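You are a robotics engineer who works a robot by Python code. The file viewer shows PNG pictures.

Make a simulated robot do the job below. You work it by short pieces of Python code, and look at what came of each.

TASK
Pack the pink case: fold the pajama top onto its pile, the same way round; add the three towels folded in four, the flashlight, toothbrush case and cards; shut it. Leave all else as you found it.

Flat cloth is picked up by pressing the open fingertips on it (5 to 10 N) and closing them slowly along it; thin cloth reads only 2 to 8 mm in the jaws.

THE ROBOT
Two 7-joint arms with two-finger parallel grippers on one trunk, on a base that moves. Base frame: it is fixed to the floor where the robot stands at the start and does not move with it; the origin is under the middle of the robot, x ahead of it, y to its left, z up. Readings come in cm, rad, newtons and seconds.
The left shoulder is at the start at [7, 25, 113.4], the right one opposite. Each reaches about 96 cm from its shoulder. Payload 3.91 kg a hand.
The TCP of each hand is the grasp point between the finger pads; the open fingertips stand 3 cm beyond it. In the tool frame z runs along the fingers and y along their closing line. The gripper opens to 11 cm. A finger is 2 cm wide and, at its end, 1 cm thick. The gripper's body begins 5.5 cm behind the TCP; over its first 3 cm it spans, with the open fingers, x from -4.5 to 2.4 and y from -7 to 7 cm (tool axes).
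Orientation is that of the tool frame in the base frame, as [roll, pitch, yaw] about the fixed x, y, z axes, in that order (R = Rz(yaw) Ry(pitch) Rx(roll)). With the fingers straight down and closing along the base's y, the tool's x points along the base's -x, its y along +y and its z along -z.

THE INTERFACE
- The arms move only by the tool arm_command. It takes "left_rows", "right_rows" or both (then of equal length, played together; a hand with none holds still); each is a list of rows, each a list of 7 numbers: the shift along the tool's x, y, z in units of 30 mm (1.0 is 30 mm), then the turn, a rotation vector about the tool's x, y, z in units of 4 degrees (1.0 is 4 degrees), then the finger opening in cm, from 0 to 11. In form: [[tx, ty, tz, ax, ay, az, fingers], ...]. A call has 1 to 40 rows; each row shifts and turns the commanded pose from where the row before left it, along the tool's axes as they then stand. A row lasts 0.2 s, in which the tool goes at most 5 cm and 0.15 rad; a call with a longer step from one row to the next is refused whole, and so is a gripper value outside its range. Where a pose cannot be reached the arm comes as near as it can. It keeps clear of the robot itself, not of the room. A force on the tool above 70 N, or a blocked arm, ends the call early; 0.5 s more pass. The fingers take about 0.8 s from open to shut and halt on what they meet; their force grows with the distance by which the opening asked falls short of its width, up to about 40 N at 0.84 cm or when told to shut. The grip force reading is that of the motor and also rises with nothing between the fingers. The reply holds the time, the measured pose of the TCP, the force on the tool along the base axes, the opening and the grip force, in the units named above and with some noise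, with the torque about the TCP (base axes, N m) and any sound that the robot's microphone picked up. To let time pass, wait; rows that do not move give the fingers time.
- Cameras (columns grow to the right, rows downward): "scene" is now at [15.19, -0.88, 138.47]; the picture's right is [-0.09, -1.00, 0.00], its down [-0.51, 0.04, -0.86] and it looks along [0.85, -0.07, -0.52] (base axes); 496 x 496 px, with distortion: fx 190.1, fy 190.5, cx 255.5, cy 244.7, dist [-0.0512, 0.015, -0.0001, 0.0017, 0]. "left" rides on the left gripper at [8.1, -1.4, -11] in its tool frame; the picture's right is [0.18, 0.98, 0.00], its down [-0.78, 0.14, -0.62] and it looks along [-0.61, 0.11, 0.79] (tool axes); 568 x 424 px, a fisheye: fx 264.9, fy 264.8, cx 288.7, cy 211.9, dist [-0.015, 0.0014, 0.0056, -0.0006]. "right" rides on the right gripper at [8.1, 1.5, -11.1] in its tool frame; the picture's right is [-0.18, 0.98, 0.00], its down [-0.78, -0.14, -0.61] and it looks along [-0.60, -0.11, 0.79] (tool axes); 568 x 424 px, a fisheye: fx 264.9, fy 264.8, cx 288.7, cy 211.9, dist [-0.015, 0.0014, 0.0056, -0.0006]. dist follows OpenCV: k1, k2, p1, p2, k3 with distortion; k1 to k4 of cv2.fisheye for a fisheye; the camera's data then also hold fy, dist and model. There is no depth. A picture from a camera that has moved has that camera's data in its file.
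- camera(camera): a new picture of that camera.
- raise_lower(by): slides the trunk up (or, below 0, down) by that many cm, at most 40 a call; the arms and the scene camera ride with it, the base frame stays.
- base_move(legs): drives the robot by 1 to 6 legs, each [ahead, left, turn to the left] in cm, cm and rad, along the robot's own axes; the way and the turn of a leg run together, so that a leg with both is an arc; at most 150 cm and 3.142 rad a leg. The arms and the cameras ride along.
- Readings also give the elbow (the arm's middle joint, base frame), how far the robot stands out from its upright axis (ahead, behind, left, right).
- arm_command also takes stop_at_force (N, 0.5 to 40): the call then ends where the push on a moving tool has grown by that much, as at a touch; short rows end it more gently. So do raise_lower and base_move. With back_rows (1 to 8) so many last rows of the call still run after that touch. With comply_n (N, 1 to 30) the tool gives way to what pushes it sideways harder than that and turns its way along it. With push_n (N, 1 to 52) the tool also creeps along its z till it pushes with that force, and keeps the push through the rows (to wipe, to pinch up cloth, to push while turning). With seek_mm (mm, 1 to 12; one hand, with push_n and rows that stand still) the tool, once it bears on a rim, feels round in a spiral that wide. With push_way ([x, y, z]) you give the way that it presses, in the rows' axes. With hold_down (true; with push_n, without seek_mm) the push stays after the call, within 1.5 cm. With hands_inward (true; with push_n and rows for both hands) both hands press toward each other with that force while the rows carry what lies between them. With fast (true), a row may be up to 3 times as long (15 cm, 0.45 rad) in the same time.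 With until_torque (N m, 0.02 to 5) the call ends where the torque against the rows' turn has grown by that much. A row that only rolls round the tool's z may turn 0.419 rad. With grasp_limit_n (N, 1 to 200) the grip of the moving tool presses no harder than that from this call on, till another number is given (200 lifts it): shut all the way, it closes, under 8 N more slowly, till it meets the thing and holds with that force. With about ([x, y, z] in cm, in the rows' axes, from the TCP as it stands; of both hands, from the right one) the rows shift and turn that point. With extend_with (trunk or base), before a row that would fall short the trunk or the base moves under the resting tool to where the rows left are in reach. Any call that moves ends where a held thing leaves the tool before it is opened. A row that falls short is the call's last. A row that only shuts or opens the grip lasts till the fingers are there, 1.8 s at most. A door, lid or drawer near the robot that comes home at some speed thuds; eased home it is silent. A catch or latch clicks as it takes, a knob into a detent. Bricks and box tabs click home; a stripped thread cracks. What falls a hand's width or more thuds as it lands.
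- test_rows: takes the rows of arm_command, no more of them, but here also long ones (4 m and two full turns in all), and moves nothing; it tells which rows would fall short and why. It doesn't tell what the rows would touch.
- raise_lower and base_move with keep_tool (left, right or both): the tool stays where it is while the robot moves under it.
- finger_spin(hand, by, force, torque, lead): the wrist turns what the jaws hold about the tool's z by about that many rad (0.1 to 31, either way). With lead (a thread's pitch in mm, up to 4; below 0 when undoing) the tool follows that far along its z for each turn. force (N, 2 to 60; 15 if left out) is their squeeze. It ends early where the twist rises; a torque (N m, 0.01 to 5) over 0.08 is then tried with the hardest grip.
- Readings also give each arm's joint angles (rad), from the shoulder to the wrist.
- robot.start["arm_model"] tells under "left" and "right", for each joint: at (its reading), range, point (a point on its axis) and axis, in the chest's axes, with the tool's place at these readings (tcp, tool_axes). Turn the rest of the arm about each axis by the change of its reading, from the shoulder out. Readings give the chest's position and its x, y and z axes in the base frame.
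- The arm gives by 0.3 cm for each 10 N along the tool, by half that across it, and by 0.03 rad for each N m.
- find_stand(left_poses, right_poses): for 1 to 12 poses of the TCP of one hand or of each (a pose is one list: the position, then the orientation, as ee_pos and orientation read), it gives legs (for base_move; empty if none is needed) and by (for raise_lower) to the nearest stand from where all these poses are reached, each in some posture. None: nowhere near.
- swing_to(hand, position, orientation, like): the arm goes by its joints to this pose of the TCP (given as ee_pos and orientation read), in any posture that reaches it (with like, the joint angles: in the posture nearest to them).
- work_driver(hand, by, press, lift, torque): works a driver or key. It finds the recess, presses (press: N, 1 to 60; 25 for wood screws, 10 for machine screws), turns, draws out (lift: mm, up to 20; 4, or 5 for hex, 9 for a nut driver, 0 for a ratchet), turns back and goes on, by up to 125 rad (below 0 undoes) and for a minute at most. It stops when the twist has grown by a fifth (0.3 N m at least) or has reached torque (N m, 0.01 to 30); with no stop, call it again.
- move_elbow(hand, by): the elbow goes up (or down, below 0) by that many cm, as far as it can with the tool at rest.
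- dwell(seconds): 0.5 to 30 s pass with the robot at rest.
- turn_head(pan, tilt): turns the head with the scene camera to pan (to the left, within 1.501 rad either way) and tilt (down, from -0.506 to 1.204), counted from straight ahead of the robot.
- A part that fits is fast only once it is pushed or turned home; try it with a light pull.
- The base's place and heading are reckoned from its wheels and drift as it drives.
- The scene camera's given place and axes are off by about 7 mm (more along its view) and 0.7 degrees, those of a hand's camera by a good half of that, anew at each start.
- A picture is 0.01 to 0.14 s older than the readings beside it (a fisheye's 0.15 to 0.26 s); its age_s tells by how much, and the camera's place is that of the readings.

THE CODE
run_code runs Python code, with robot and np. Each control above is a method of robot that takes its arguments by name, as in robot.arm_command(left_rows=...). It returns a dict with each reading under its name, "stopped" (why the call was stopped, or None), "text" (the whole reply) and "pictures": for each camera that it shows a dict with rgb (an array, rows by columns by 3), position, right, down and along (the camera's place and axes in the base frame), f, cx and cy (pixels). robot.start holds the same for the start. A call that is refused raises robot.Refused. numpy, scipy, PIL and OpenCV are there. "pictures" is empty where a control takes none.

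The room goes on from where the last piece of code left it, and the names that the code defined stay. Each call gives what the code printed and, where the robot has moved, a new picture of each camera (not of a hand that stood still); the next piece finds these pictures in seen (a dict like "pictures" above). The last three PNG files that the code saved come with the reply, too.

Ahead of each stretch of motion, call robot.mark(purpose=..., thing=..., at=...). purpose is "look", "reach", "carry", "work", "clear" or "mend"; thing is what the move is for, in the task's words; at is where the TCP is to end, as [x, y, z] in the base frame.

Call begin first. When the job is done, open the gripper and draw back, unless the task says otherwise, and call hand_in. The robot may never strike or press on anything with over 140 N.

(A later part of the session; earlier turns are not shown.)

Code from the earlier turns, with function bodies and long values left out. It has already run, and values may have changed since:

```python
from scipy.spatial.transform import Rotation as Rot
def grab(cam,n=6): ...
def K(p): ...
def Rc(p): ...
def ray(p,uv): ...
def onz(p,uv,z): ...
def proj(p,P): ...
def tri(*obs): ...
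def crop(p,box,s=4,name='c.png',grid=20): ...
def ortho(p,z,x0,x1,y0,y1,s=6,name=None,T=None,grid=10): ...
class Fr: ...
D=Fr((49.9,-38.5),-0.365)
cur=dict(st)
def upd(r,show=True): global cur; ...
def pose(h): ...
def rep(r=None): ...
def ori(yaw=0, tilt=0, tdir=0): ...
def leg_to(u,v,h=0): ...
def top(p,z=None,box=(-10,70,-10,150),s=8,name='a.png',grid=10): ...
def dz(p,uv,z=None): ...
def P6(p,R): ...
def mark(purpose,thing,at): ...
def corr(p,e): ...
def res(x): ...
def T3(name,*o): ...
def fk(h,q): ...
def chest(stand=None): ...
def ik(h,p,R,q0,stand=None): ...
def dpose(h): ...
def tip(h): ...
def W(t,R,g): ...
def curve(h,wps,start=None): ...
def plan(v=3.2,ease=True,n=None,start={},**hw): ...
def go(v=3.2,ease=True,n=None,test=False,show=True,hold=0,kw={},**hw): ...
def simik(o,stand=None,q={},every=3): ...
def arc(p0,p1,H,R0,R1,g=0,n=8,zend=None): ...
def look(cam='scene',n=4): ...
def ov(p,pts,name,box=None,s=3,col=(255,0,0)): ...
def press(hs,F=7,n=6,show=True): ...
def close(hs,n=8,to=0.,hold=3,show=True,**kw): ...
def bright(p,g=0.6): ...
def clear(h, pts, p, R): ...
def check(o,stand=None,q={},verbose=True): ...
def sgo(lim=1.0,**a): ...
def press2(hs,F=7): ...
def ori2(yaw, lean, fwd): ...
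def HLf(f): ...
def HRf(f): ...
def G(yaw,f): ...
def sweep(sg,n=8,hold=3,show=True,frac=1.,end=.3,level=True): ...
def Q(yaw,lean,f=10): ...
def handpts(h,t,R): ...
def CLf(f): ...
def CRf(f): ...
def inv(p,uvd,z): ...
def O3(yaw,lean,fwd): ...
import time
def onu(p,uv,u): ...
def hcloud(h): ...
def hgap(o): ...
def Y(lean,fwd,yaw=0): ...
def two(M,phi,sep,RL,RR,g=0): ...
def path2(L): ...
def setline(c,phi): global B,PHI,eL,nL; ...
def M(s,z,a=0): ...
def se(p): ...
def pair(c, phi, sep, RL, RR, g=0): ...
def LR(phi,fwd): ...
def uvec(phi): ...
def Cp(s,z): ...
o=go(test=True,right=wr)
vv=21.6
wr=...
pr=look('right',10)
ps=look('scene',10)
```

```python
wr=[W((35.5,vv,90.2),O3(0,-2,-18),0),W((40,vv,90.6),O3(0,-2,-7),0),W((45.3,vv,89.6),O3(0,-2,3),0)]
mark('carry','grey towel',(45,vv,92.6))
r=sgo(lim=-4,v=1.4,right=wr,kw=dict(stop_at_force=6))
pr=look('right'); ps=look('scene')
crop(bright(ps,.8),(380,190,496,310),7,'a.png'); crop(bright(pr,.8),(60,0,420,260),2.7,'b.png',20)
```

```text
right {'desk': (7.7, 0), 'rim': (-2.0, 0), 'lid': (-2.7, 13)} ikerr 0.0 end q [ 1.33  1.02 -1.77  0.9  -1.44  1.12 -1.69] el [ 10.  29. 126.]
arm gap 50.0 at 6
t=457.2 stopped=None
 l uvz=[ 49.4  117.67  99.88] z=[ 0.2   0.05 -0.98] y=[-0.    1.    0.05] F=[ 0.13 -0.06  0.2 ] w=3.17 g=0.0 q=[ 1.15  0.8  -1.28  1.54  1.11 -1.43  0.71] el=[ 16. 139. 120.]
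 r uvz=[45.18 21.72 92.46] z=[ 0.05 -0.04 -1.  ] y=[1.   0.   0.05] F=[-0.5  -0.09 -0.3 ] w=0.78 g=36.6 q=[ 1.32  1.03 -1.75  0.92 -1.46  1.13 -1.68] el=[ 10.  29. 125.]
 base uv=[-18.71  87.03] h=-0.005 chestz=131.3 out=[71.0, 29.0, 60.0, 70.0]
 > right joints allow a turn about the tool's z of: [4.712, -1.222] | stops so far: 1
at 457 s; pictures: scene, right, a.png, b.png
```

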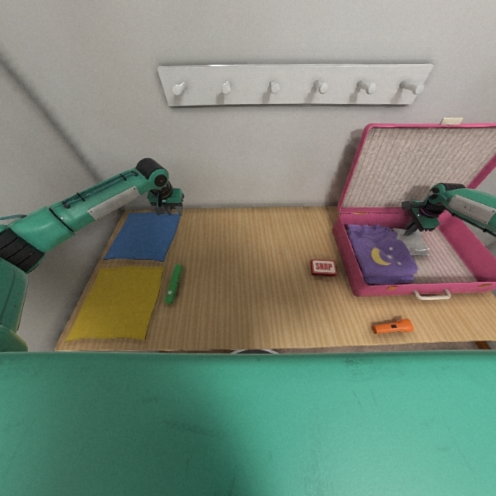

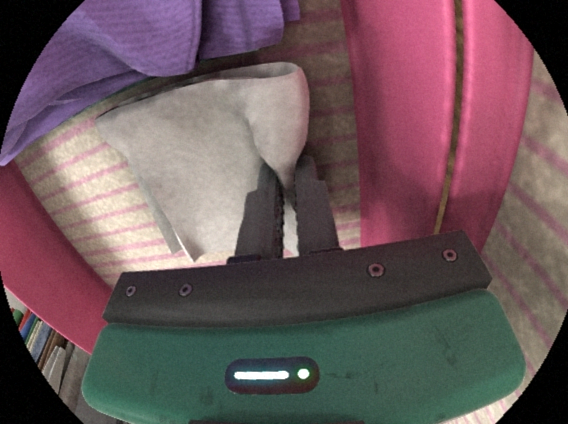

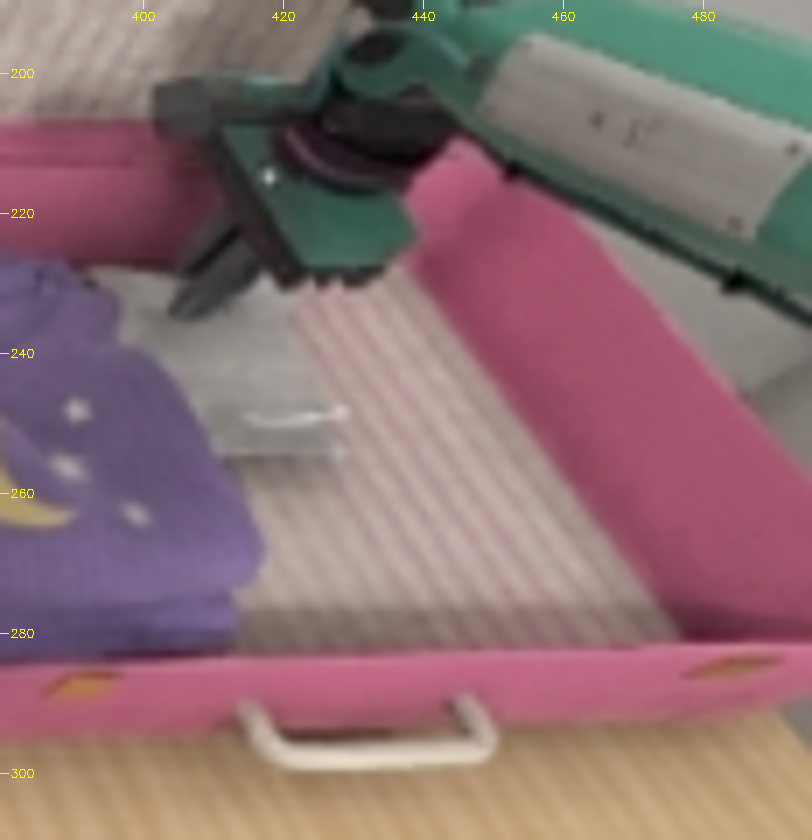

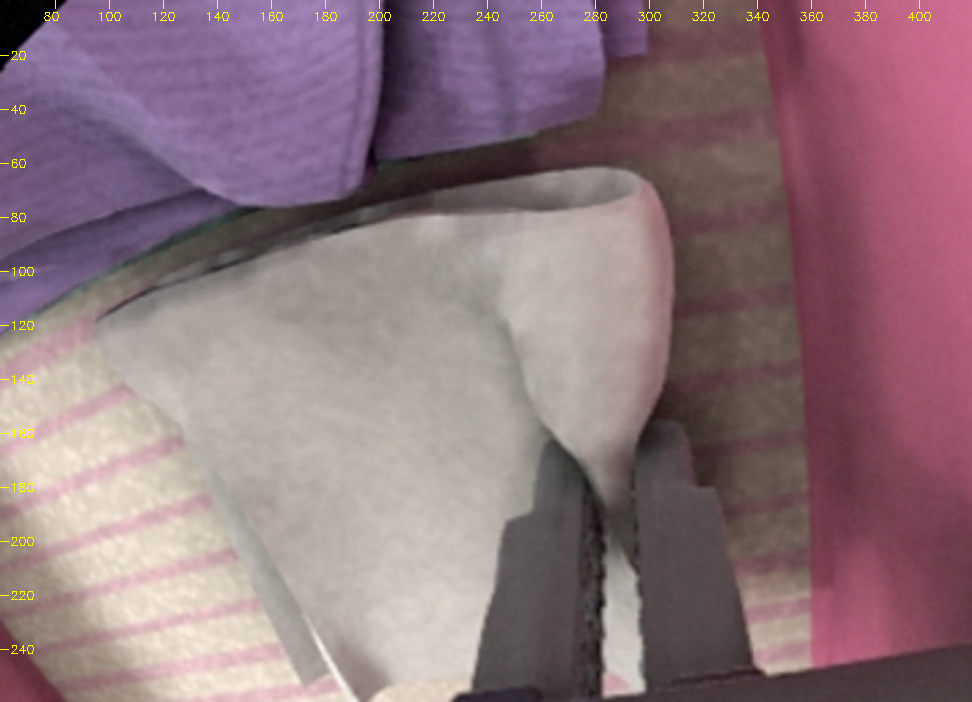

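```python
r=sgo(lim=-4,n=2,ease=False,show=False,right=[W((46,vv,89.3),O3(0,-2,6),0)])
mark('clear','grey towel',(40,24,104))
close(['right'],n=4,to=2.8,hold=1,show=False)
r=sgo(lim=-4,v=1.8,right=[W((46.2,vv,92),O3(0,-2,7),2.8),W((44.5,vv,97),O3(0,-2,7),3.0),W((40,23,102),O3(0,-2,5),3.2)])
pr=look('right'); ps=look('scene')
crop(bright(ps,.8),(380,190,496,310),7,'a.png'); top(pr,88,(20,55,0,35),26,'b.png',5)
```

```text
right {'rim': (0.9, 2), 'lid': (-2.9, 2)} ikerr 0.0 end q [ 1.31  1.03 -1.74  0.92 -1.46  1.07 -1.69] el [ 10.  29. 125.]
arm gap 50.0 at 0
right {'rim': (0.9, 0), 'lid': (-2.9, 0)} ikerr 0.0 end q [ 1.53  1.29 -1.72  1.33 -1.58  1.3  -1.52] el [  2.  24. 131.]
arm gap 50.0 at 7
t=462.5 stopped=None
 l uvz=[ 49.41 117.67  99.88] z=[ 0.2   0.05 -0.98] y=[-0.    1.    0.05] F=[ 0.07 -0.19  0.2 ] w=3.17 g=0.0 q=[ 1.15  0.8  -1.28  1.54  1.11 -1.42  0.71] el=[ 16. 139. 120.]
 r uvz=[ 39.77  23.1  104.93] z=[ 0.09 -0.04 -1.  ] y=[ 1.   -0.01  0.09] F=[-0.3  -0.33 -0.5 ] w=3.06 g=0.0 q=[ 1.54  1.29 -1.73  1.35 -1.59  1.3  -1.5 ] el=[  1.  24. 131.]
 base uv=[-18.71  87.03] h=-0.005 chestz=131.6 out=[71.0, 29.0, 60.0, 70.0]
 > right joints allow a turn about the tool's z of: [4.363, -1.396] | stops so far: 1
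at 462 s; pictures: scene, right, a.png, b.png
```

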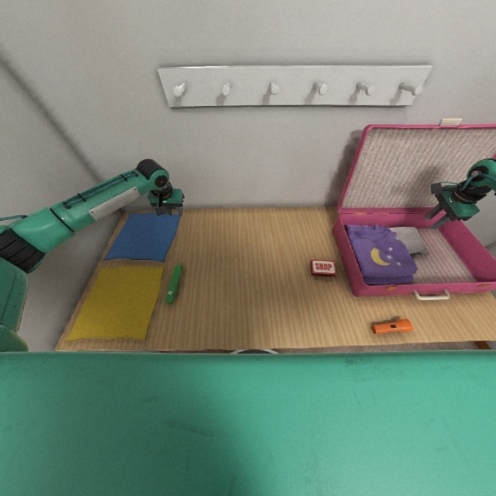

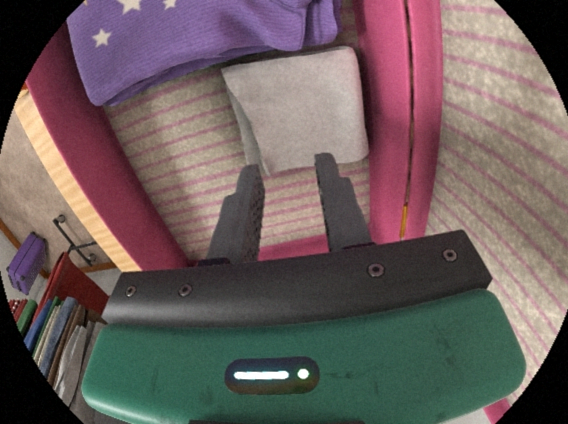

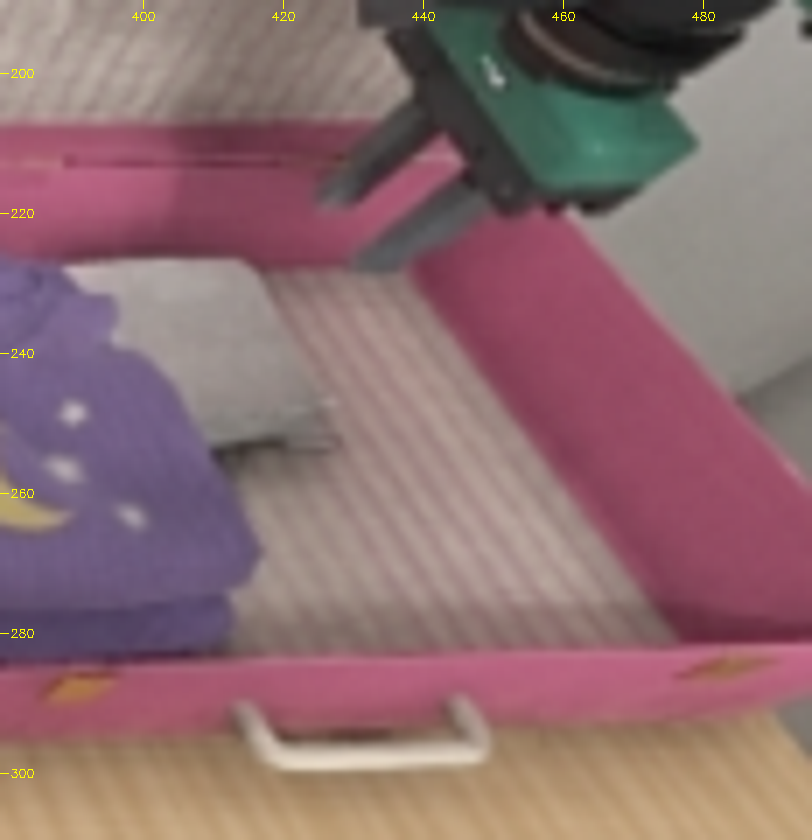

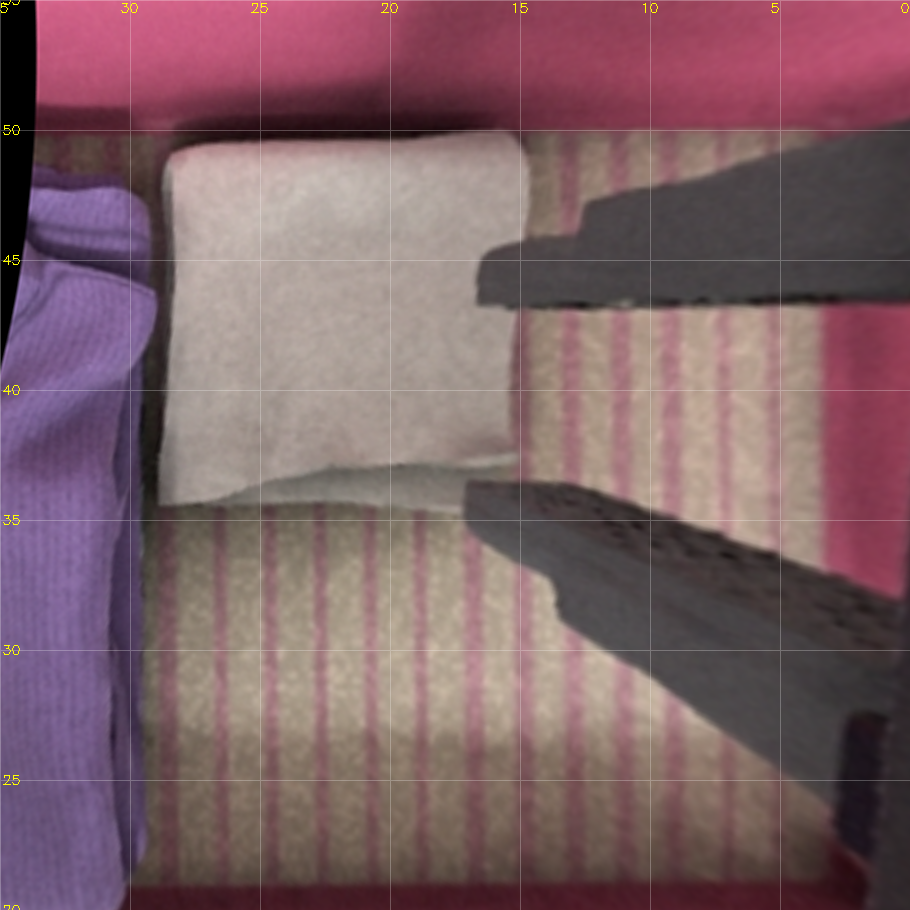

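```python
fl,fr=12,15
wr=[W((34,45,106),O3(15,0,6),3.2),W((30,85,106),O3(60,6,10),3.2),W((34.5,118,103),Y(5,fr),3.2)]
wl=[W((52,119,99),Y(3,12),3.2),W((54,120,101),Y(3,12),3.2),W((56.5,121,103),Y(3,fl),3.2)]
o=go(test=True,left=wl,right=wr); m,g,out=check(o); hgap(o)
q={h:out[h][-1][0] for h in out}; stand=(-18.71,87.03,0,119.6)
st={'left':(wl[-1][0]-[0,0,12],wl[-1][1],3),'right':(wr[-1][0]-[0,0,12],wr[-1][1],3)}
setline((36,80),27)
def YY(phi,l=0): return Y(l,fl,phi),Y(l,fr,phi)
L=[two((47.3,124,87),-2,23,*YY(0,3)),two((47.3,121,97),-2,23,*YY(0,3)),two((47,116,108),0,23,*YY(0,3)),two((42,108,115),8,23,*YY(8)),two((37,90,115),22,23,*YY(22)),two(M(0,113),27,23,*YY(27)),two(M(15,95),27,23,*YY(27)),two(M(2.4,88),27,23,*YY(27,17))]
o2=plan(3,start=st,**path2(L)); check(o2,stand,q); hgap(o2); simik(o2,stand,q,every=4);
```

```text
33 rows; every row is in reach
left {'lwall': (4.6, 0), 'bwall': (4.9, 33)} ikerr 0.0 end q [ 1.27  0.71 -1.24  1.28  1.17 -1.47  0.52] el [ 19. 137. 123.]
right {'lid': (6.1, 0)} ikerr 0.3 end q [ 1.39 -0.39 -1.57  1.11 -2.01  1.44 -1.61] el [ 24.  79. 125.]
arm gap 13.9 at 33
hand gap min 5.8 at 29; end 6.6
left {'lwall': (7.1, 0), 'bwall': (2.6, 8), 'desk': (6.9, 41)} ikerr 0.0 end q [ 1.3   0.06 -1.46  1.22  1.09 -1.87  1.56] el [ 27. 113. 109.]
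right {'desk': (6.7, 41), 'rim': (7.6, 41)} ikerr 5.6 end q [ 1.31  0.87 -1.64  2.26 -1.92  1.08 -2.15] el [ 15.  33. 113.]
arm gap 10.3 at 11
hand gap min 6.6 at 0; end 7.7
l 0 [ 56. 121.  94.] [ 1.27  0.7  -1.25  1.26  1.17 -1.47  0.51] e=0.0 el [ 19. 136. 111.]
l 4 [ 58. 123.  90.] [ 1.24  0.66 -1.25  1.1   1.16 -1.38  0.41] e=0.0 el [ 19. 135. 110.]
l 8 [ 58. 120. 102.] [ 1.4   0.64 -1.22  1.17  1.2  -1.58  0.48] e=0.0 el [ 21. 134. 115.]
l 12 [ 58. 115. 112.] [ 1.54  0.56 -1.2   1.17  1.25 -1.74  0.56] e=0.0 el [ 23. 132. 119.]
l 16 [ 53. 109. 118.] [ 1.59  0.54 -1.15  1.34  1.31 -1.87  0.88] e=0.0 el [ 23. 131. 121.]
l 20 [ 49. 101. 118.] [ 1.59  0.43 -1.15  1.43  1.31 -1.93  1.2 ] e=0.0 el [ 25. 127. 121.]
l 24 [ 47.  91. 118.] [ 1.6   0.25 -1.17  1.4   1.3  -1.97  1.47] e=0.0 el [ 27. 120. 122.]
l 28 [ 45.  86. 114.] [ 1.56  0.14 -1.2   1.39  1.27 -1.95  1.63] e=0.0 el [ 28. 116. 120.]
l 32 [ 41.  94. 105.] [ 1.38  0.41 -1.24  1.74  1.22 -1.88  1.69] e=0.0 el [ 25. 126. 113.]
l 36 [39. 97. 96.] [ 1.27  0.48 -1.33  1.79  1.13 -1.82  1.68] e=0.0 el [ 23. 129. 109.]
l 40 [44. 88. 91.] [ 1.3   0.11 -1.45  1.3   1.09 -1.87  1.58] e=0.0 el [ 27. 115. 109.]
l 41 [45. 86. 91.] [ 1.3   0.06 -1.46  1.22  1.09 -1.87  1.56] e=0.0 el [ 27. 113. 109.]
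r 0 [ 34. 118.  94.] [ 1.38 -0.39 -1.57  1.1  -2.01  1.44 -1.62] e=0.2 el [ 24.  79. 113.]
r 4 [ 35. 124.  90.] [ 1.29 -0.39 -1.57  1.06 -2.11  1.27 -1.66] e=5.6 el [ 23.  79. 110.]
r 8 [ 35. 120. 102.] [ 1.58 -0.39 -1.57  1.09 -1.82  1.41 -1.64] e=2.6 el [ 24.  79. 120.]
r 12 [ 34. 115. 112.] [ 1.79 -0.34 -1.52  1.13 -1.63  1.56 -1.68] e=0.0 el [ 24.  77. 128.]
r 16 [ 30. 106. 118.] [ 1.86 -0.1  -1.43  1.52 -1.54  1.67 -1.66] e=0.0 el [ 26.  68. 131.]
r 20 [ 27.  94. 118.] [ 1.84  0.19 -1.39  1.88 -1.51  1.67 -1.72] e=0.0 el [ 26.  57. 131.]
r 24 [ 25.  82. 118.] [ 1.8   0.52 -1.32  2.13 -1.45  1.68 -1.91] e=0.0 el [ 23.  44. 128.]
r 28 [ 24.  75. 114.] [ 1.72  0.73 -1.31  2.27 -1.48  1.65 -2.06] e=0.0 el [ 19.  37. 125.]
r 32 [ 20.  84. 105.] [ 1.59  0.47 -1.48  2.34 -1.75  1.58 -1.75] e=0.0 el [ 25.  46. 121.]
r 36 [19. 87. 96.] [ 1.44  0.41 -1.63  2.32 -1.99  1.48 -1.68] e=0.0 el [ 25.  48. 115.]
r 40 [24. 77. 91.] [ 1.32  0.83 -1.64  2.27 -1.95  1.12 -2.09] e=0.0 el [ 16.  34. 112.]
r 41 [24. 76. 91.] [ 1.31  0.87 -1.64  2.26 -1.92  1.08 -2.15] e=0.0 el [ 15.  33. 113.]
gap [13, 13, 13, 13, 13, 13, 12, 11, 11, 10, 10, 10, 11, 12, 14, 15, 16, 18, 19, 20, 21, 21, 22, 22, 22, 22, 22, 22, 22, 22, 22, 22, 22, 22, 22, 22, 22, 22, 22, 22, 22, 22]
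at 462 s; pictures: scene
```

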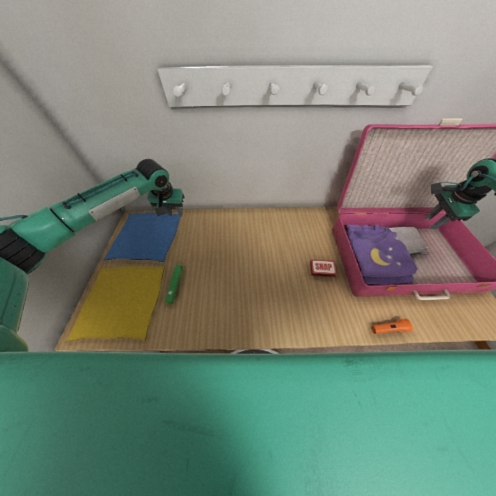

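```python
def two2(Mp,phi,sep,RL,RR,g=0):   # right hand at +e, left at -e
    e=uvec(phi); Mp=np.array(Mp,float)
    return W(Mp-e*sep/2,RL,g),W(Mp+e*sep/2,RR,g)
def seed(stand):
    # comfortable start pose in front of the turned robot
    c=np.array([stand[0],stand[1],0]); h=np.degrees(stand[2]); f=uvec(h); l=uvec(h+90)
    st={'left':W(c+f*50+l*5+[0,0,104],O3(h+45,-5,5),3),'right':W(c+f*50-l*22+[0,0,104],O3(h+45,5,5),3)}
    q={'left':ik('left',*st['left'][:2],np.array([1.25,.55,-1.45,1.7,1.35,-1.4,.7]),stand)[0],'right':ik('right',*st['right'][:2],np.array([1.4,.5,-1.75,1.8,-1.7,1.3,-1.1]),stand)[0]}
    return st,q
def evalst(stand,L,v=4):
    st,q=seed(stand); o=plan(v,start=st,**path2(L)); m,g,out=check(o,stand,q,verbose=False)
    res={}
    for h in out:
        Q=np.array([x[0] for x in out[h]]); res[h]='e%.1f q2[%.2f %.2f] q4[%.2f %.2f] q6 %.2f elv %.0f'%(max(x[1] for x in out[h]),Q[:,1].min(),Q[:,1].max(),Q[:,3].min(),Q[:,3].max(),abs(Q[:,5]).max(),max(x[2][3][1] for x in out[h]))
    print(np.round(stand,2),'clr %.1f gap %.1f'%(m,g),'| L',res['left'],'| R',res['right'])
fl,fr=12,10
def YY(phi,l=0): return Y(l,fl,phi),Y(l,fr,phi)
Lb=[two2((46,119,98),-2,23,*YY(0,3)),two2((47.3,124,87),-2,23,*YY(0,3)),two2((47.3,121,97),-2,23,*YY(0,3)),two2((47,116,108),0,23,*YY(0,3)),two2((42,108,115),0,23,*YY(0))]
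Ly=[two2((19,119,98),0,23,*YY(0,3)),two2((18.5,124,87),0,23,*YY(0,3)),two2((18.5,124,100),0,23,*YY(0,3)),two2((20,122,114),0,23,*YY(0,3)),two2((25,105,115),0,23,*YY(0))]
for nm,L in(('blue',Lb),('yellow',Ly)):
    print(nm)
    for hd in(35,50):
        for bv in(72,80,88,96):
            evalst((-19,bv,np.radians(hd),131.6),L)
```

```text
blue
[-19.    72.     0.61 131.6 ] clr 2.3 gap 16.5 | L e0.0 q2[0.33 0.49] q4[1.05 1.99] q6 1.59 elv 131 | R e9.2 q2[-0.22 0.95] q4[0.04 2.05] q6 1.65 elv 86
[-19.    80.     0.61 131.6 ] clr 0.3 gap 14.9 | L e0.0 q2[0.25 0.49] q4[1.20 1.99] q6 1.61 elv 139 | R e7.9 q2[-0.16 0.95] q4[0.04 2.05] q6 1.78 elv 92
[-19.    88.     0.61 131.6 ] clr -4.5 gap 13.1 | L e0.0 q2[0.10 0.49] q4[1.28 1.99] q6 1.64 elv 147 | R e11.7 q2[-0.11 0.95] q4[0.04 2.05] q6 1.89 elv 99
[-19.    96.     0.61 131.6 ] clr -11.1 gap 21.5 | L e0.0 q2[-0.07 0.49] q4[1.33 1.99] q6 1.68 elv 155 | R e0.0 q2[0.32 0.95] q4[0.80 2.05] q6 1.55 elv 92
[-19.    72.     0.87 131.6 ] clr 0.1 gap 15.9 | L e0.0 q2[-0.14 0.49] q4[0.57 1.99] q6 1.59 elv 131 | R e8.6 q2[0.04 0.95] q4[0.04 2.05] q6 1.81 elv 92
[-19.    80.     0.87 131.6 ] clr 2.3 gap 19.7 | L e0.0 q2[-0.12 0.49] q4[0.82 1.99] q6 1.59 elv 139 | R e0.0 q2[0.19 0.95] q4[0.28 2.05] q6 1.57 elv 95
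[-19.    88.     0.87 131.6 ] clr -3.9 gap 22.3 | L e0.0 q2[-0.20 0.49] q4[0.95 1.99] q6 1.61 elv 147 | R e0.0 q2[0.54 1.06] q4[0.87 2.05] q6 1.59 elv 91
[-19.    96.     0.87 131.6 ] clr -11.9 gap 22.6 | L e0.0 q2[-0.35 0.49] q4[1.02 1.99] q6 1.64 elv 155 | R e0.0 q2[0.76 1.26] q4[1.15 2.05] q6 1.61 elv 90
yellow
[-19.    72.     0.61 131.6 ] clr 7.2 gap 22.3 | L e0.0 q2[0.49 1.11] q4[1.96 2.22] q6 1.59 elv 136 | R e0.0 q2[-0.34 0.95] q4[0.50 2.05] q6 1.60 elv 88
[-19.    80.     0.61 131.6 ] clr -0.8 gap 22.4 | L e0.0 q2[0.45 1.00] q4[1.99 2.30] q6 1.62 elv 144 | R e0.0 q2[-0.04 0.95] q4[1.06 2.05] q6 1.61 elv 88
[-19.    88.     0.61 131.6 ] clr -7.9 gap 22.7 | L e0.0 q2[0.23 0.83] q4[1.99 2.39] q6 1.66 elv 151 | R e0.0 q2[0.17 0.95] q4[1.40 2.05] q6 1.62 elv 89
[-19.    96.     0.61 131.6 ] clr -13.0 gap 22.5 | L e0.0 q2[-0.00 0.62] q4[1.99 2.43] q6 1.71 elv 156 | R e0.0 q2[0.36 0.95] q4[1.65 2.13] q6 1.63 elv 90
[-19.    72.     0.87 131.6 ] clr 8.2 gap 22.8 | L e0.0 q2[0.34 0.73] q4[1.76 2.02] q6 1.59 elv 133 | R e0.0 q2[0.13 0.95] q4[1.01 2.05] q6 1.63 elv 89
[-19.    80.     0.87 131.6 ] clr 2.7 gap 22.8 | L e0.0 q2[0.18 0.65] q4[1.91 2.10] q6 1.60 elv 141 | R e0.0 q2[0.34 0.95] q4[1.36 2.05] q6 1.65 elv 90
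[-19.    88.     0.87 131.6 ] clr -4.2 gap 22.8 | L e0.0 q2[-0.00 0.52] q4[1.99 2.19] q6 1.63 elv 148 | R e0.0 q2[0.52 1.10] q4[1.64 2.16] q6 1.67 elv 92
[-19.    96.     0.87 131.6 ] clr -11.9 gap 20.7 | L e0.0 q2[-0.21 0.49] q4[1.99 2.25] q6 1.68 elv 155 | R e0.0 q2[0.70 1.33] q4[1.86 2.31] q6 1.69 elv 93
at 462 s; pictures: none, as the robot has not moved
```

```python
def evalst(stand,L,v=4,pre=None,detail=False):
    st,q=seed(stand); o=plan(v,start=st,**path2(L[:1])); _,_,out=check(o,stand,q,verbose=False); q={h:out[h][-1][0] for h in out}
    st={'left':L[0][0],'right':L[0][1]}; o=plan(v,start=st,**path2(L[1:])); m,g,out=check(o,stand,q,verbose=False)
    res={}
    for h in out:
        Q=np.array([x[0] for x in out[h]]); res[h]='e%.1f q2[%.2f %.2f] q4[%.2f %.2f] q5 %.1f q6 %.2f q7[%.1f %.1f] elv %.0f'%(max(x[1] for x in out[h]),Q[:,1].min(),Q[:,1].max(),Q[:,3].min(),Q[:,3].max(),abs(Q[:,4]).max(),abs(Q[:,5]).max(),Q[:,6].min(),Q[:,6].max(),max(x[2][3][1] for x in out[h]))
    print(np.round(stand,2),'clr %.1f gap %.1f'%(m,g),'\n   L',res['left'],'\n   R',res['right'])
    if detail: simik(o,stand,q,every=4)
    return o
fl,fr=10,8
setline((30,88),0)
Llay=[two2((35,100,115),0,23,*YY(0)),two2(M(13,113),0,23,*YY(0)),two2(M(-2,95),0,23,*YY(0)),two2(M(10.6,88),0,23,*YY(0,-15))]
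Llay2=[two2((35,100,115),0,23,*YY(0)),two2(M(0,113),0,23,*YY(0)),two2(M(15,95),0,23,*YY(0)),two2(M(2.4,88),0,23,*YY(0,17))]
Lf=[pair((42,94,95),0,12,*LR(0,-5)),pair((42,94,87),0,9.2,*LR(0,-7)),pair((30,94,96),0,9.2,*LR(0,5)),pair((19.5,94,88.7),0,9.2,*LR(0,20))]
Lb=[two2((46,119,98),-2,23,*YY(0,3)),two2((47.3,124,87),-2,23,*YY(0,3)),two2((47.3,121,97),-2,23,*YY(0,3)),two2((47,116,108),0,23,*YY(0,3)),two2((42,108,115),0,23,*YY(0))]
Ly=[two2((19,119,98),0,23,*YY(0,3)),two2((18.5,124,87),0,23,*YY(0,3)),two2((18.5,124,100),0,23,*YY(0,3)),two2((20,122,114),0,23,*YY(0,3)),two2((25,105,115),0,23,*YY(0))]
for st_ in[(-18,83,np.radians(50),131.6),(-18,83,np.radians(42),131.6)]:
    for nm,L in(('blue',Lb),('yellow',Ly),('lay2',Llay2),('fold2',Lf)):
        print(nm,end=' '); evalst(st_,L)
```

```text
blue [-18.    83.     0.87 131.6 ] clr 1.9 gap 21.6 
   L e0.0 q2[-0.13 -0.07] q4[0.89 1.48] q5 1.4 q6 1.63 q7[0.2 0.7] elv 131 
   R e0.0 q2[0.37 0.93] q4[0.61 1.56] q5 1.7 q6 1.59 q7[-2.0 -1.7] elv 92
yellow [-18.    83.     0.87 131.6 ] clr -0.0 gap 22.9 
   L e0.0 q2[0.12 0.61] q4[1.96 2.14] q5 1.5 q6 1.63 q7[0.6 1.1] elv 144 
   R e0.0 q2[0.41 0.97] q4[1.48 2.05] q5 1.9 q6 1.65 q7[-1.2 -1.0] elv 91
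lay2 [-18.    83.     0.87 131.6 ] clr 7.1 gap 18.7 
   L e0.0 q2[-0.39 0.02] q4[1.61 1.89] q5 1.4 q6 1.69 q7[1.0 1.3] elv 133 
   R e0.0 q2[1.01 1.47] q4[1.92 2.26] q5 2.3 q6 1.66 q7[-1.5 -1.3] elv 68
fold2 [-18.    83.     0.87 131.6 ] clr 5.3 gap 11.3 
   L e6.4 q2[-0.39 0.12] q4[0.79 1.82] q5 1.6 q6 1.34 q7[-1.3 -0.7] elv 132 
   R e3.4 q2[-0.39 1.62] q4[1.95 2.50] q5 2.9 q6 1.34 q7[-1.3 0.7] elv 65
blue [-18.    83.     0.73 131.6 ] clr 1.9 gap 18.2 
   L e0.0 q2[0.05 0.12] q4[1.09 1.60] q5 1.4 q6 1.64 q7[0.3 0.8] elv 134 
   R e0.6 q2[-0.02 0.71] q4[0.10 1.42] q5 1.7 q6 1.57 q7[-2.3 -1.7] elv 96
yellow [-18.    83.     0.73 131.6 ] clr -2.1 gap 22.9 
   L e0.0 q2[0.25 0.79] q4[2.06 2.25] q5 1.5 q6 1.63 q7[0.7 1.2] elv 146 
   R e0.0 q2[0.22 0.76] q4[1.34 1.94] q5 1.9 q6 1.63 q7[-1.2 -1.1] elv 89
lay2 [-18.    83.     0.73 131.6 ] clr 7.1 gap 22.3 
   L e0.0 q2[-0.29 0.15] q4[1.68 1.98] q5 1.4 q6 1.70 q7[1.1 1.4] elv 135 
   R e0.0 q2[0.80 1.24] q4[1.81 2.17] q5 2.2 q6 1.62 q7[-1.5 -1.3] elv 68
fold2 [-18.    83.     0.73 131.6 ] clr 0.5 gap 11.3 
   L e2.5 q2[-0.39 0.25] q4[0.62 1.91] q5 1.6 q6 1.40 q7[-1.3 -0.6] elv 135 
   R e2.9 q2[-0.39 1.40] q4[1.88 2.50] q5 2.9 q6 1.34 q7[-1.4 0.6] elv 66
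at 462 s; pictures: none, as the robot has not moved
```

```python
for st_ in[(-24,80,0,131.6),(-20,80,0,131.6)]:
  for ph in(-50,-42):
    c=np.array([29,88,0]); e=uvec(ph); n=uvec(ph+90)
    # B at the near (-n) side
    setline((c-n*6.3)[:2],ph)
    Llay=[two2((28,82,115),ph,23,*YY(ph)),two2(M(0,113),ph,23,*YY(ph)),two2(M(15,95),ph,23,*YY(ph)),two2(M(2.4,88),ph,23,*YY(ph,17))]
    Lf=[pair(c+e*12+[0,0,95],ph,12,*LR(ph,-5)),pair(c+e*12+[0,0,87],ph,9.2,*LR(ph,-7)),pair(c+[0,0,96],ph,9.2,*LR(ph,5)),pair(c-e*10.5+[0,0,88.7],ph,9.2,*LR(ph,20))]
    Lg=[pair(c-e*12+[0,0,95],ph,12,*LR(ph,5)),pair(c-e*12+[0,0,87],ph,9.2,*LR(ph,7)),pair(c+[0,0,96],ph,9.2,*LR(ph,0)),pair(c+e*10.5+[0,0,88.7],ph,9.2,*LR(ph,-12))]
    for nm,L in(('lay',Llay),('far2near',Lf),('near2far',Lg)):
        print(ph,nm,end=' '); evalst(st_,L)
```

```text
-50 lay [-24.   80.    0.  131.6] clr 6.8 gap 22.9 
   L e0.0 q2[0.71 0.96] q4[1.99 2.37] q5 1.5 q6 1.62 q7[0.2 0.7] elv 137 
   R e0.0 q2[0.02 0.41] q4[1.09 1.77] q5 2.2 q6 1.62 q7[-1.2 -0.7] elv 56
-50 far2near [-24.   80.    0.  131.6] clr 5.3 gap 10.8 
   L e0.0 q2[0.12 0.96] q4[0.88 1.87] q5 1.6 q6 1.55 q7[-1.7 -1.5] elv 137 
   R e0.0 q2[-0.01 0.63] q4[1.74 1.98] q5 2.6 q6 1.62 q7[0.6 1.2] elv 57
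-50 near2far [-24.   80.    0.  131.6] clr 5.6 gap 10.8 
   L e0.0 q2[0.12 0.91] q4[0.90 1.86] q5 1.7 q6 1.53 q7[-1.6 -1.5] elv 135 
   R e0.0 q2[0.08 0.58] q4[1.76 1.99] q5 2.6 q6 1.59 q7[0.5 1.1] elv 54
-42 lay [-24.   80.    0.  131.6] clr 6.7 gap 22.9 
   L e0.0 q2[0.64 0.97] q4[2.06 2.37] q5 1.5 q6 1.64 q7[0.4 0.9] elv 137 
   R e0.0 q2[-0.03 0.40] q4[1.04 1.72] q5 2.2 q6 1.60 q7[-1.3 -0.9] elv 58
-42 far2near [-24.   80.    0.  131.6] clr 5.3 gap 10.8 
   L e0.0 q2[0.17 0.98] q4[0.90 1.95] q5 1.6 q6 1.52 q7[-1.6 -1.3] elv 137 
   R e0.0 q2[0.06 0.61] q4[1.66 2.00] q5 2.7 q6 1.55 q7[0.4 1.1] elv 54
-42 near2far [-24.   80.    0.  131.6] clr 5.6 gap 10.8 
   L e0.0 q2[0.17 0.95] q4[0.92 1.94] q5 1.7 q6 1.50 q7[-1.5 -1.3] elv 136 
   R e0.0 q2[0.15 0.55] q4[1.67 2.05] q5 2.6 q6 1.52 q7[0.3 1.0] elv 51
-50 lay [-20.   80.    0.  131.6] clr 5.7 gap 22.9 
   L e0.0 q2[0.72 1.01] q4[2.11 2.48] q5 1.6 q6 1.62 q7[0.3 0.8] elv 138 
   R e0.0 q2[0.07 0.44] q4[1.26 1.89] q5 2.3 q6 1.63 q7[-1.0 -0.6] elv 54
-50 far2near [-20.   80.    0.  131.6] clr 5.3 gap 10.8 
   L e0.0 q2[0.21 1.01] q4[1.10 1.98] q5 1.6 q6 1.52 q7[-1.6 -1.4] elv 138 
   R e0.0 q2[-0.03 0.66] q4[1.86 2.07] q5 2.7 q6 1.70 q7[0.7 1.2] elv 58
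-50 near2far [-20.   80.    0.  131.6] clr 4.8 gap 10.8 
   L e0.0 q2[0.21 0.97] q4[1.11 1.98] q5 1.7 q6 1.50 q7[-1.5 -1.4] elv 137 
   R e0.0 q2[0.07 0.62] q4[1.88 2.08] q5 2.7 q6 1.66 q7[0.6 1.2] elv 54
-42 lay [-20.   80.    0.  131.6] clr 5.6 gap 22.9 
   L e0.0 q2[0.64 1.01] q4[2.18 2.48] q5 1.5 q6 1.65 q7[0.5 1.0] elv 138 
   R e0.0 q2[0.03 0.42] q4[1.22 1.85] q5 2.2 q6 1.61 q7[-1.2 -0.8] elv 56
-42 far2near [-20.   80.    0.  131.6] clr 5.0 gap 10.8 
   L e0.0 q2[0.26 1.04] q4[1.12 2.06] q5 1.6 q6 1.49 q7[-1.5 -1.3] elv 139 
   R e0.0 q2[0.04 0.65] q4[1.78 2.09] q5 2.7 q6 1.64 q7[0.5 1.1] elv 55
-42 near2far [-20.   80.    0.  131.6] clr 4.9 gap 10.8 
   L e0.0 q2[0.26 1.00] q4[1.13 2.06] q5 1.7 q6 1.47 q7[-1.4 -1.2] elv 138 
   R e0.0 q2[0.14 0.60] q4[1.79 2.12] q5 2.7 q6 1.60 q7[0.4 1.0] elv 52
at 462 s; pictures: none, as the robot has not moved
```

```python
def stand_now():
    b=cur['robot x, y, heading']; p=D.d([b[0],b[1],0]); return (p[0],p[1],b[2]-D.a,cur['chest position'][2])
def carry_to(w,s0,s1):
    # waypoint w given for stand s0 -> the same arm pose at stand s1
    Rz=Rot.from_euler('z',s1[2]-s0[2]).as_matrix()
    return (Rz@(w[0]-[s0[0],s0[1],0])+[s1[0],s1[1],0],Rz@w[1],w[2])
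def sweepcheck(s1,wl,wr,q):
    s0=stand_now(); worst={}
    for a in np.linspace(0,1,11):
        s=tuple(np.array(s0)*(1-a)+np.array(s1)*a)
        for h,w in(('left',wl),('right',wr)):
            p,R,_=carry_to(w,s0,s); qq,e,pts=ik(h,p,R,q[h],s)
            for k,x in clear(h,pts,p,R).items():
                if x<worst.get(h+k,(9,))[0]: worst[h+k]=(round(float(x),1),round(a,1))
    print('drive',worst); return min([x[0] for x in worst.values()]+[9])
SB=(-18,83,np.radians(50),131.6); s0=stand_now()
rl=carry_to(W((26,116,101),Y(3,10),3.2),SB,s0); rr=carry_to(W((45,108,102),Y(3,6),3.2),SB,s0); print(rl[0],rr[0])
wl=[W((45,100,101),Y(3,10,-25),3.2),rl]; wr=[W((37,38,104),O3(18,0,5),3.2),rr]
o=go(test=True,left=wl,right=wr); m,g,out=check(o); hg=hgap(o)
c=sweepcheck(SB,rl,rr,{h:out[h][-1][0] for h in out})
if hg>3 and c>3:
    mark('reach','blue towel',(36,116,104))
    sgo(left=wl,right=wr,show=False)
    r=upd(robot.base_move(legs=[leg_to(*SB[:3])]))
    ps=look('scene'); top(ps,86.6,(0,66,85,155),14,'a.png',5)
```

```text
[ 34.34  74.57 103.95] [ 40.46  54.68 104.98]
17 rows; every row is in reach
left {'lwall': (4.6, 0)} ikerr 0.0 end q [ 1.24  0.08 -1.44  1.61  1.11 -1.57  0.6 ] el [ 27. 113. 119.]
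right {'lid': (6.1, 0)} ikerr 0.0 end q [ 1.55  0.97 -1.75  1.81 -1.74  1.35 -1.4 ] el [ 13.  30. 131.]
arm gap 20.8 at 17
hand gap min 4.5 at 17; end 4.5
drive {'rightbwall': (8.5, np.float64(0.5))}
left {'lwall': (4.6, 0)} ikerr 0.0 end q [ 1.24  0.08 -1.44  1.61  1.11 -1.57  0.6 ] el [ 27. 113. 119.]
right {'lid': (6.1, 0)} ikerr 0.0 end q [ 1.55  0.97 -1.75  1.81 -1.74  1.35 -1.4 ] el [ 13.  30. 131.]
arm gap 20.8 at 17
t=469.8 stopped=None
 l uvz=[ 25.52 115.67 103.91] z=[ 0.18  0.05 -0.98] y=[0.   1.   0.05] F=[ 0.04 -0.09  0.3 ] w=3.17 g=0.0 q=[ 1.25  0.09 -1.43  1.63  1.1  -1.58  0.61] el=[ -9. 135. 119.]
 r uvz=[ 44.68 107.47 105.08] z=[ 0.1   0.05 -0.99] y=[0.01 1.   0.05] F=[ 0.07 -0.19 -0.6 ] w=3.06 g=0.1 q=[ 1.57  0.98 -1.75  1.83 -1.74  1.35 -1.39] el=[ 46.  70. 131.]
 base uv=[-17.93  82.99] h=0.876 chestz=131.4 out=[64.0, 29.0, 32.0, 65.0]
 > stops so far: 1
at 470 s; pictures: scene, right, left, a.png
```

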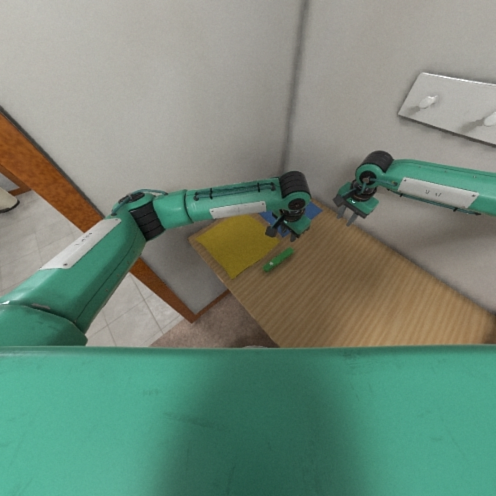

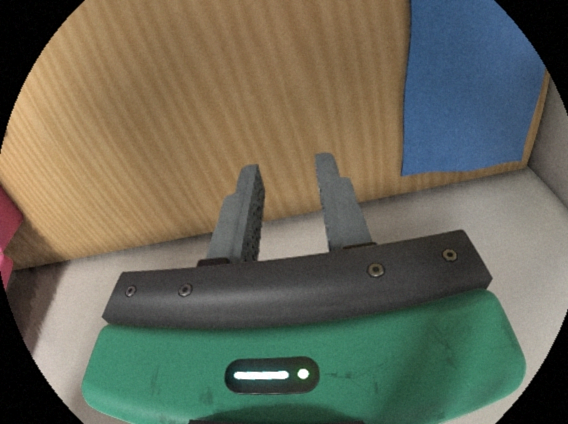

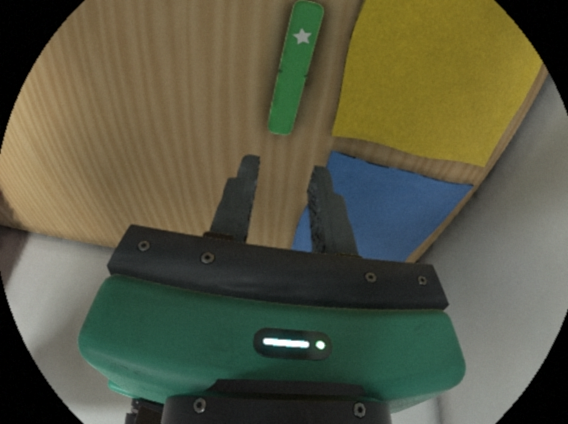

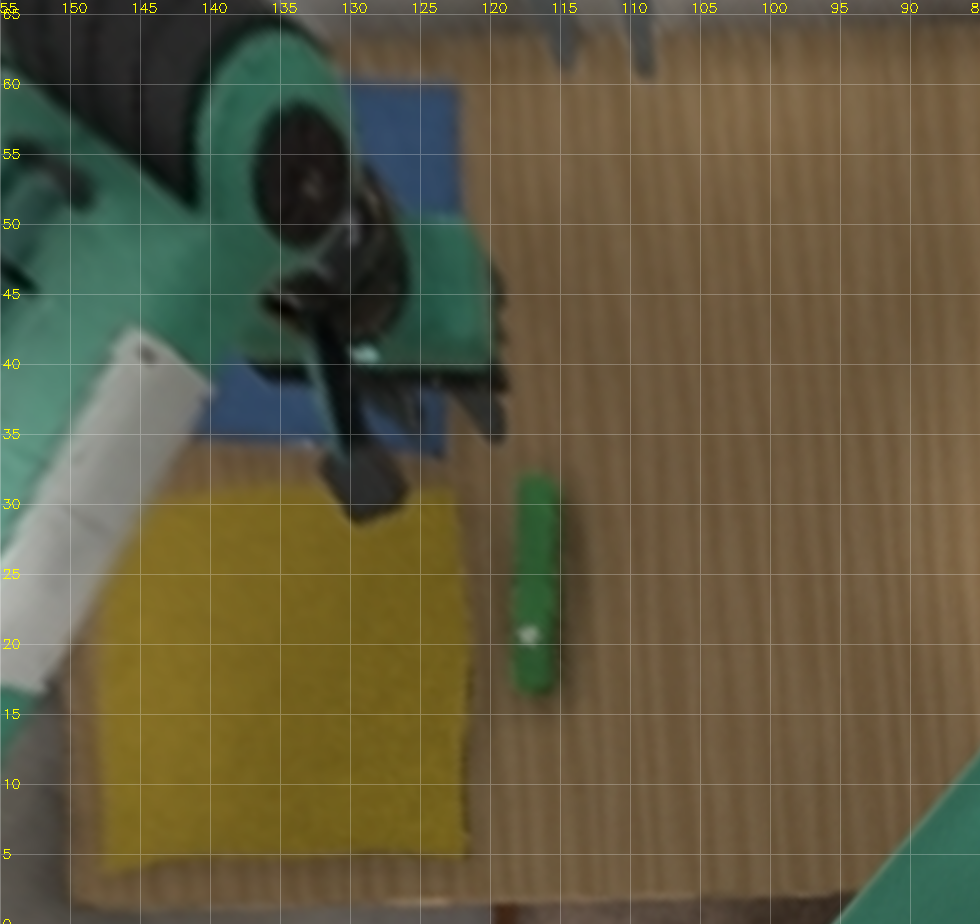

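```python
pl=look('left'); pr=look('right')
a=dz(pl,(331,151),86.6); b=dz(pr,(402,176),86.6); print(a,b,dz(pl,(326,168),86.6),dz(pr,(403,150),86.6))
BL=Y(3,10); BR=Y(3,8)
ca=a+[1.5,1.3,0]; cb=b+[-1.6,1.3,0]
wl=[W((33,122,97),BL,3.2),W((ca[0],ca[1],91),BL,3.2)]; wr=[W((55,119,97),BR,3.2),W((cb[0],cb[1],91),BR,3.2)]
o=go(test=True,left=wl,right=wr); hgap(o)
r=sgo(v=2.6,left=wl,right=wr)
pl=look('left'); pr=look('right')
top(pl,86.6,(28,44,114,130),50,'a.png',1); top(pr,86.6,(50,66,114,130),50,'b.png',1)
```

```text
[ 33.38 123.07  86.6 ] [ 59.37 122.93  86.6 ] [ 36.2  123.19  86.6 ] [ 54.86 122.72  86.6 ]
10 rows; every row is in reach
hand gap min 4.6 at 0; end 7.7
left {} ikerr 0.0 end q [ 1.18 -0.06 -1.47  1.05  1.08 -1.33  0.24] el [ -5. 130. 117.]
right {'bwall': (3.0, 12)} ikerr 0.0 end q [ 1.37  0.44 -1.72  0.78 -1.66  1.18 -1.87] el [ 41.  90. 124.]
arm gap 20.9 at 0
t=472.7 stopped=None
 l uvz=[ 34.39 124.23  93.96] z=[ 0.18  0.05 -0.98] y=[0.   1.   0.05] F=[-0.04  0.09  0.5 ] w=3.17 g=0.1 q=[ 1.18 -0.05 -1.46  1.07  1.07 -1.33  0.26] el=[ -6. 130. 117.]
 r uvz=[ 57.36 124.12  94.02] z=[ 0.13  0.05 -0.99] y=[0.   1.   0.05] F=[-0.02 -0.22 -0.5 ] w=3.06 g=0.1 q=[ 1.36  0.45 -1.7   0.81 -1.68  1.19 -1.85] el=[ 41.  90. 124.]
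 base uv=[-17.93  82.99] h=0.876 chestz=131.4 out=[85.0, 29.0, 31.0, 48.0]
 > left joints allow a turn about the tool's z of: [3.316, -3.142] | right joints allow a turn about the tool's z of: [4.887, -1.047] | stops so far: 1
at 473 s; pictures: scene, right, left, a.png, b.png
```

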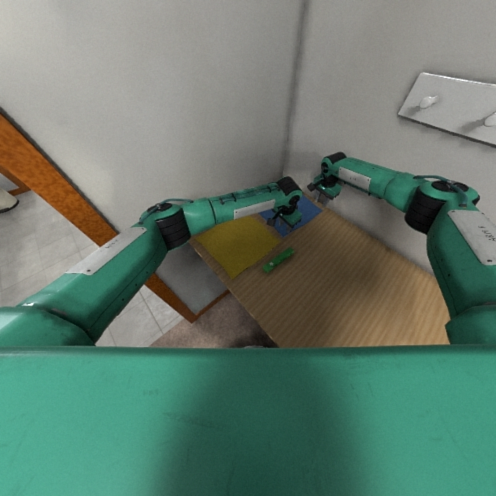

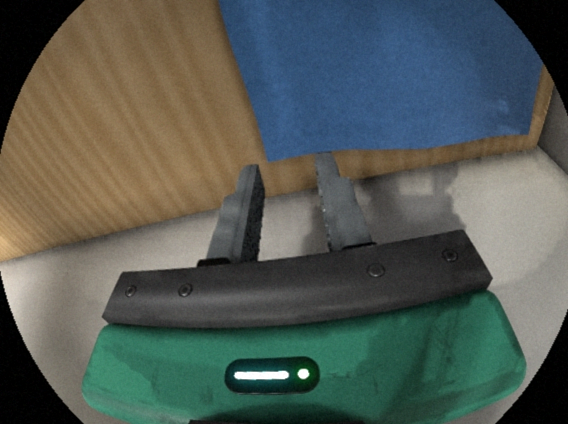

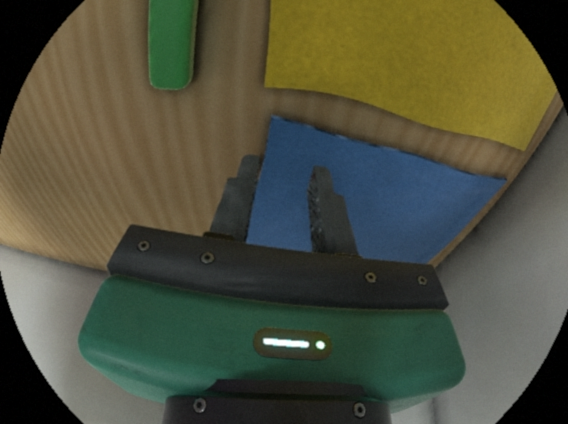

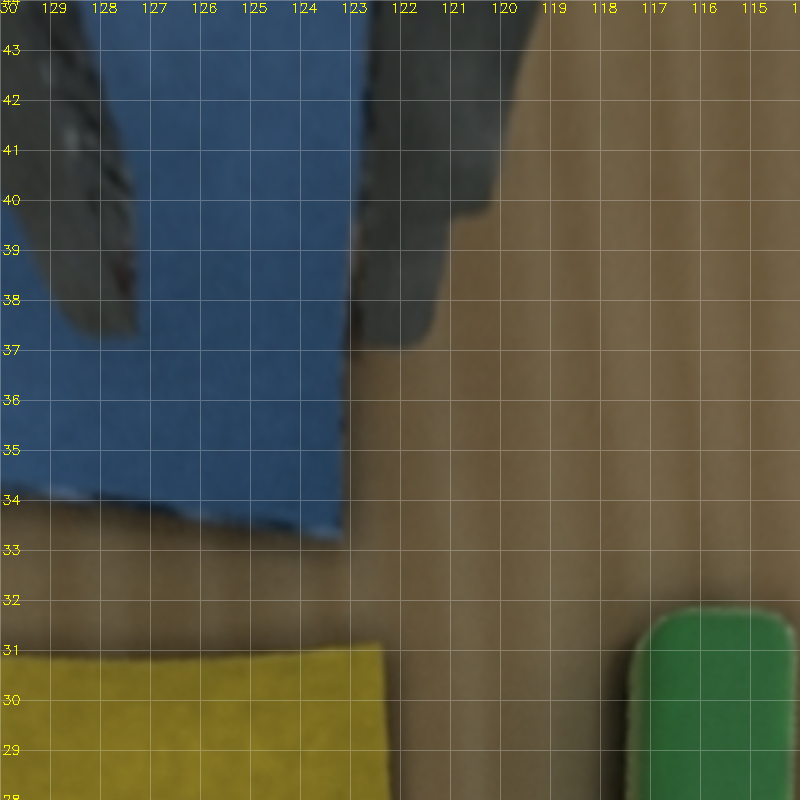

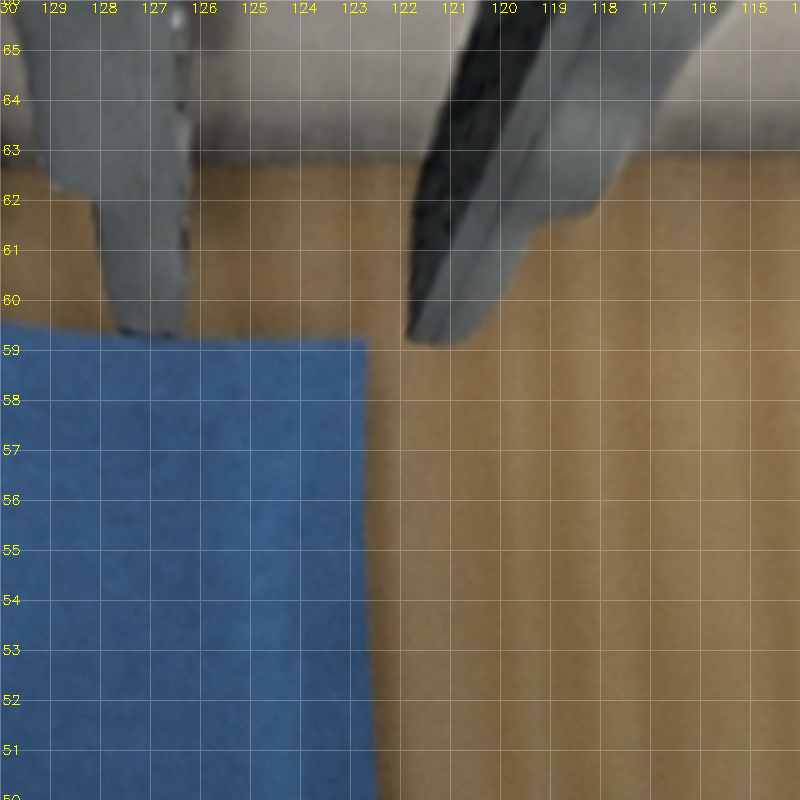

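```python
r=sgo(v=1.5,show=False,left=[W((35.0,124.4,87.2),BL,3.2)],right=[W((57.8,124.0,87.2),BR,3.2)])
mark('work','blue towel',(46,125,90))
press2(['left','right'],6)
sweep({'left':1,'right':1},n=8,hold=3)
print(tip('left'),tip('right'))
pl=look('left'); pr=look('right'); crop(bright(pl,.7),(200,60,400,240),4,'a.png',20); crop(bright(pr,.7),(200,60,400,240),4,'b.png',20)
```

```text
left {} ikerr 0.0 end q [ 1.14 -0.09 -1.49  0.98  1.05 -1.27  0.22] el [ -5. 129. 115.]
right {'bwall': (2.9, 0)} ikerr 0.0 end q [ 1.3   0.41 -1.7   0.71 -1.68  1.13 -1.9 ] el [ 40.  91. 121.]
arm gap 21.8 at 5
pressed [('left', array([ 34.98, 124.36,  86.71]), 6.2), ('right', array([ 57.9 , 124.08,  86.73]), 5.1)]
t=477.4 stopped=None
 l uvz=[ 34.46 125.51  89.72] z=[ 0.17  0.05 -0.98] y=[0.   1.   0.05] F=[ 0.47 -2.07  6.4 ] w=0.39 g=40.1 q=[ 1.13 -0.08 -1.47  0.96  1.04 -1.26  0.19] el=[ -5. 129. 115.]
 r uvz=[ 57.49 125.23  89.74] z=[ 0.14  0.06 -0.99] y=[-0.    1.    0.06] F=[-0.36 -2.71  8.6 ] w=0.55 g=5.3 q=[ 1.3   0.36 -1.69  0.63 -1.67  1.12 -1.94] el=[ 39.  93. 121.]
 base uv=[-17.93  82.99] h=0.876 chestz=131.4 out=[86.0, 29.0, 31.0, 44.0]
 > left joints allow a turn about the tool's z of: [3.142, -3.142] | right joints allow a turn about the tool's z of: [4.887, -1.047] | stops so far: 1
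[ 34.98 125.67  86.77] [ 57.91 125.4   86.78]
at 477 s; pictures: scene, right, left, a.png, b.png
```

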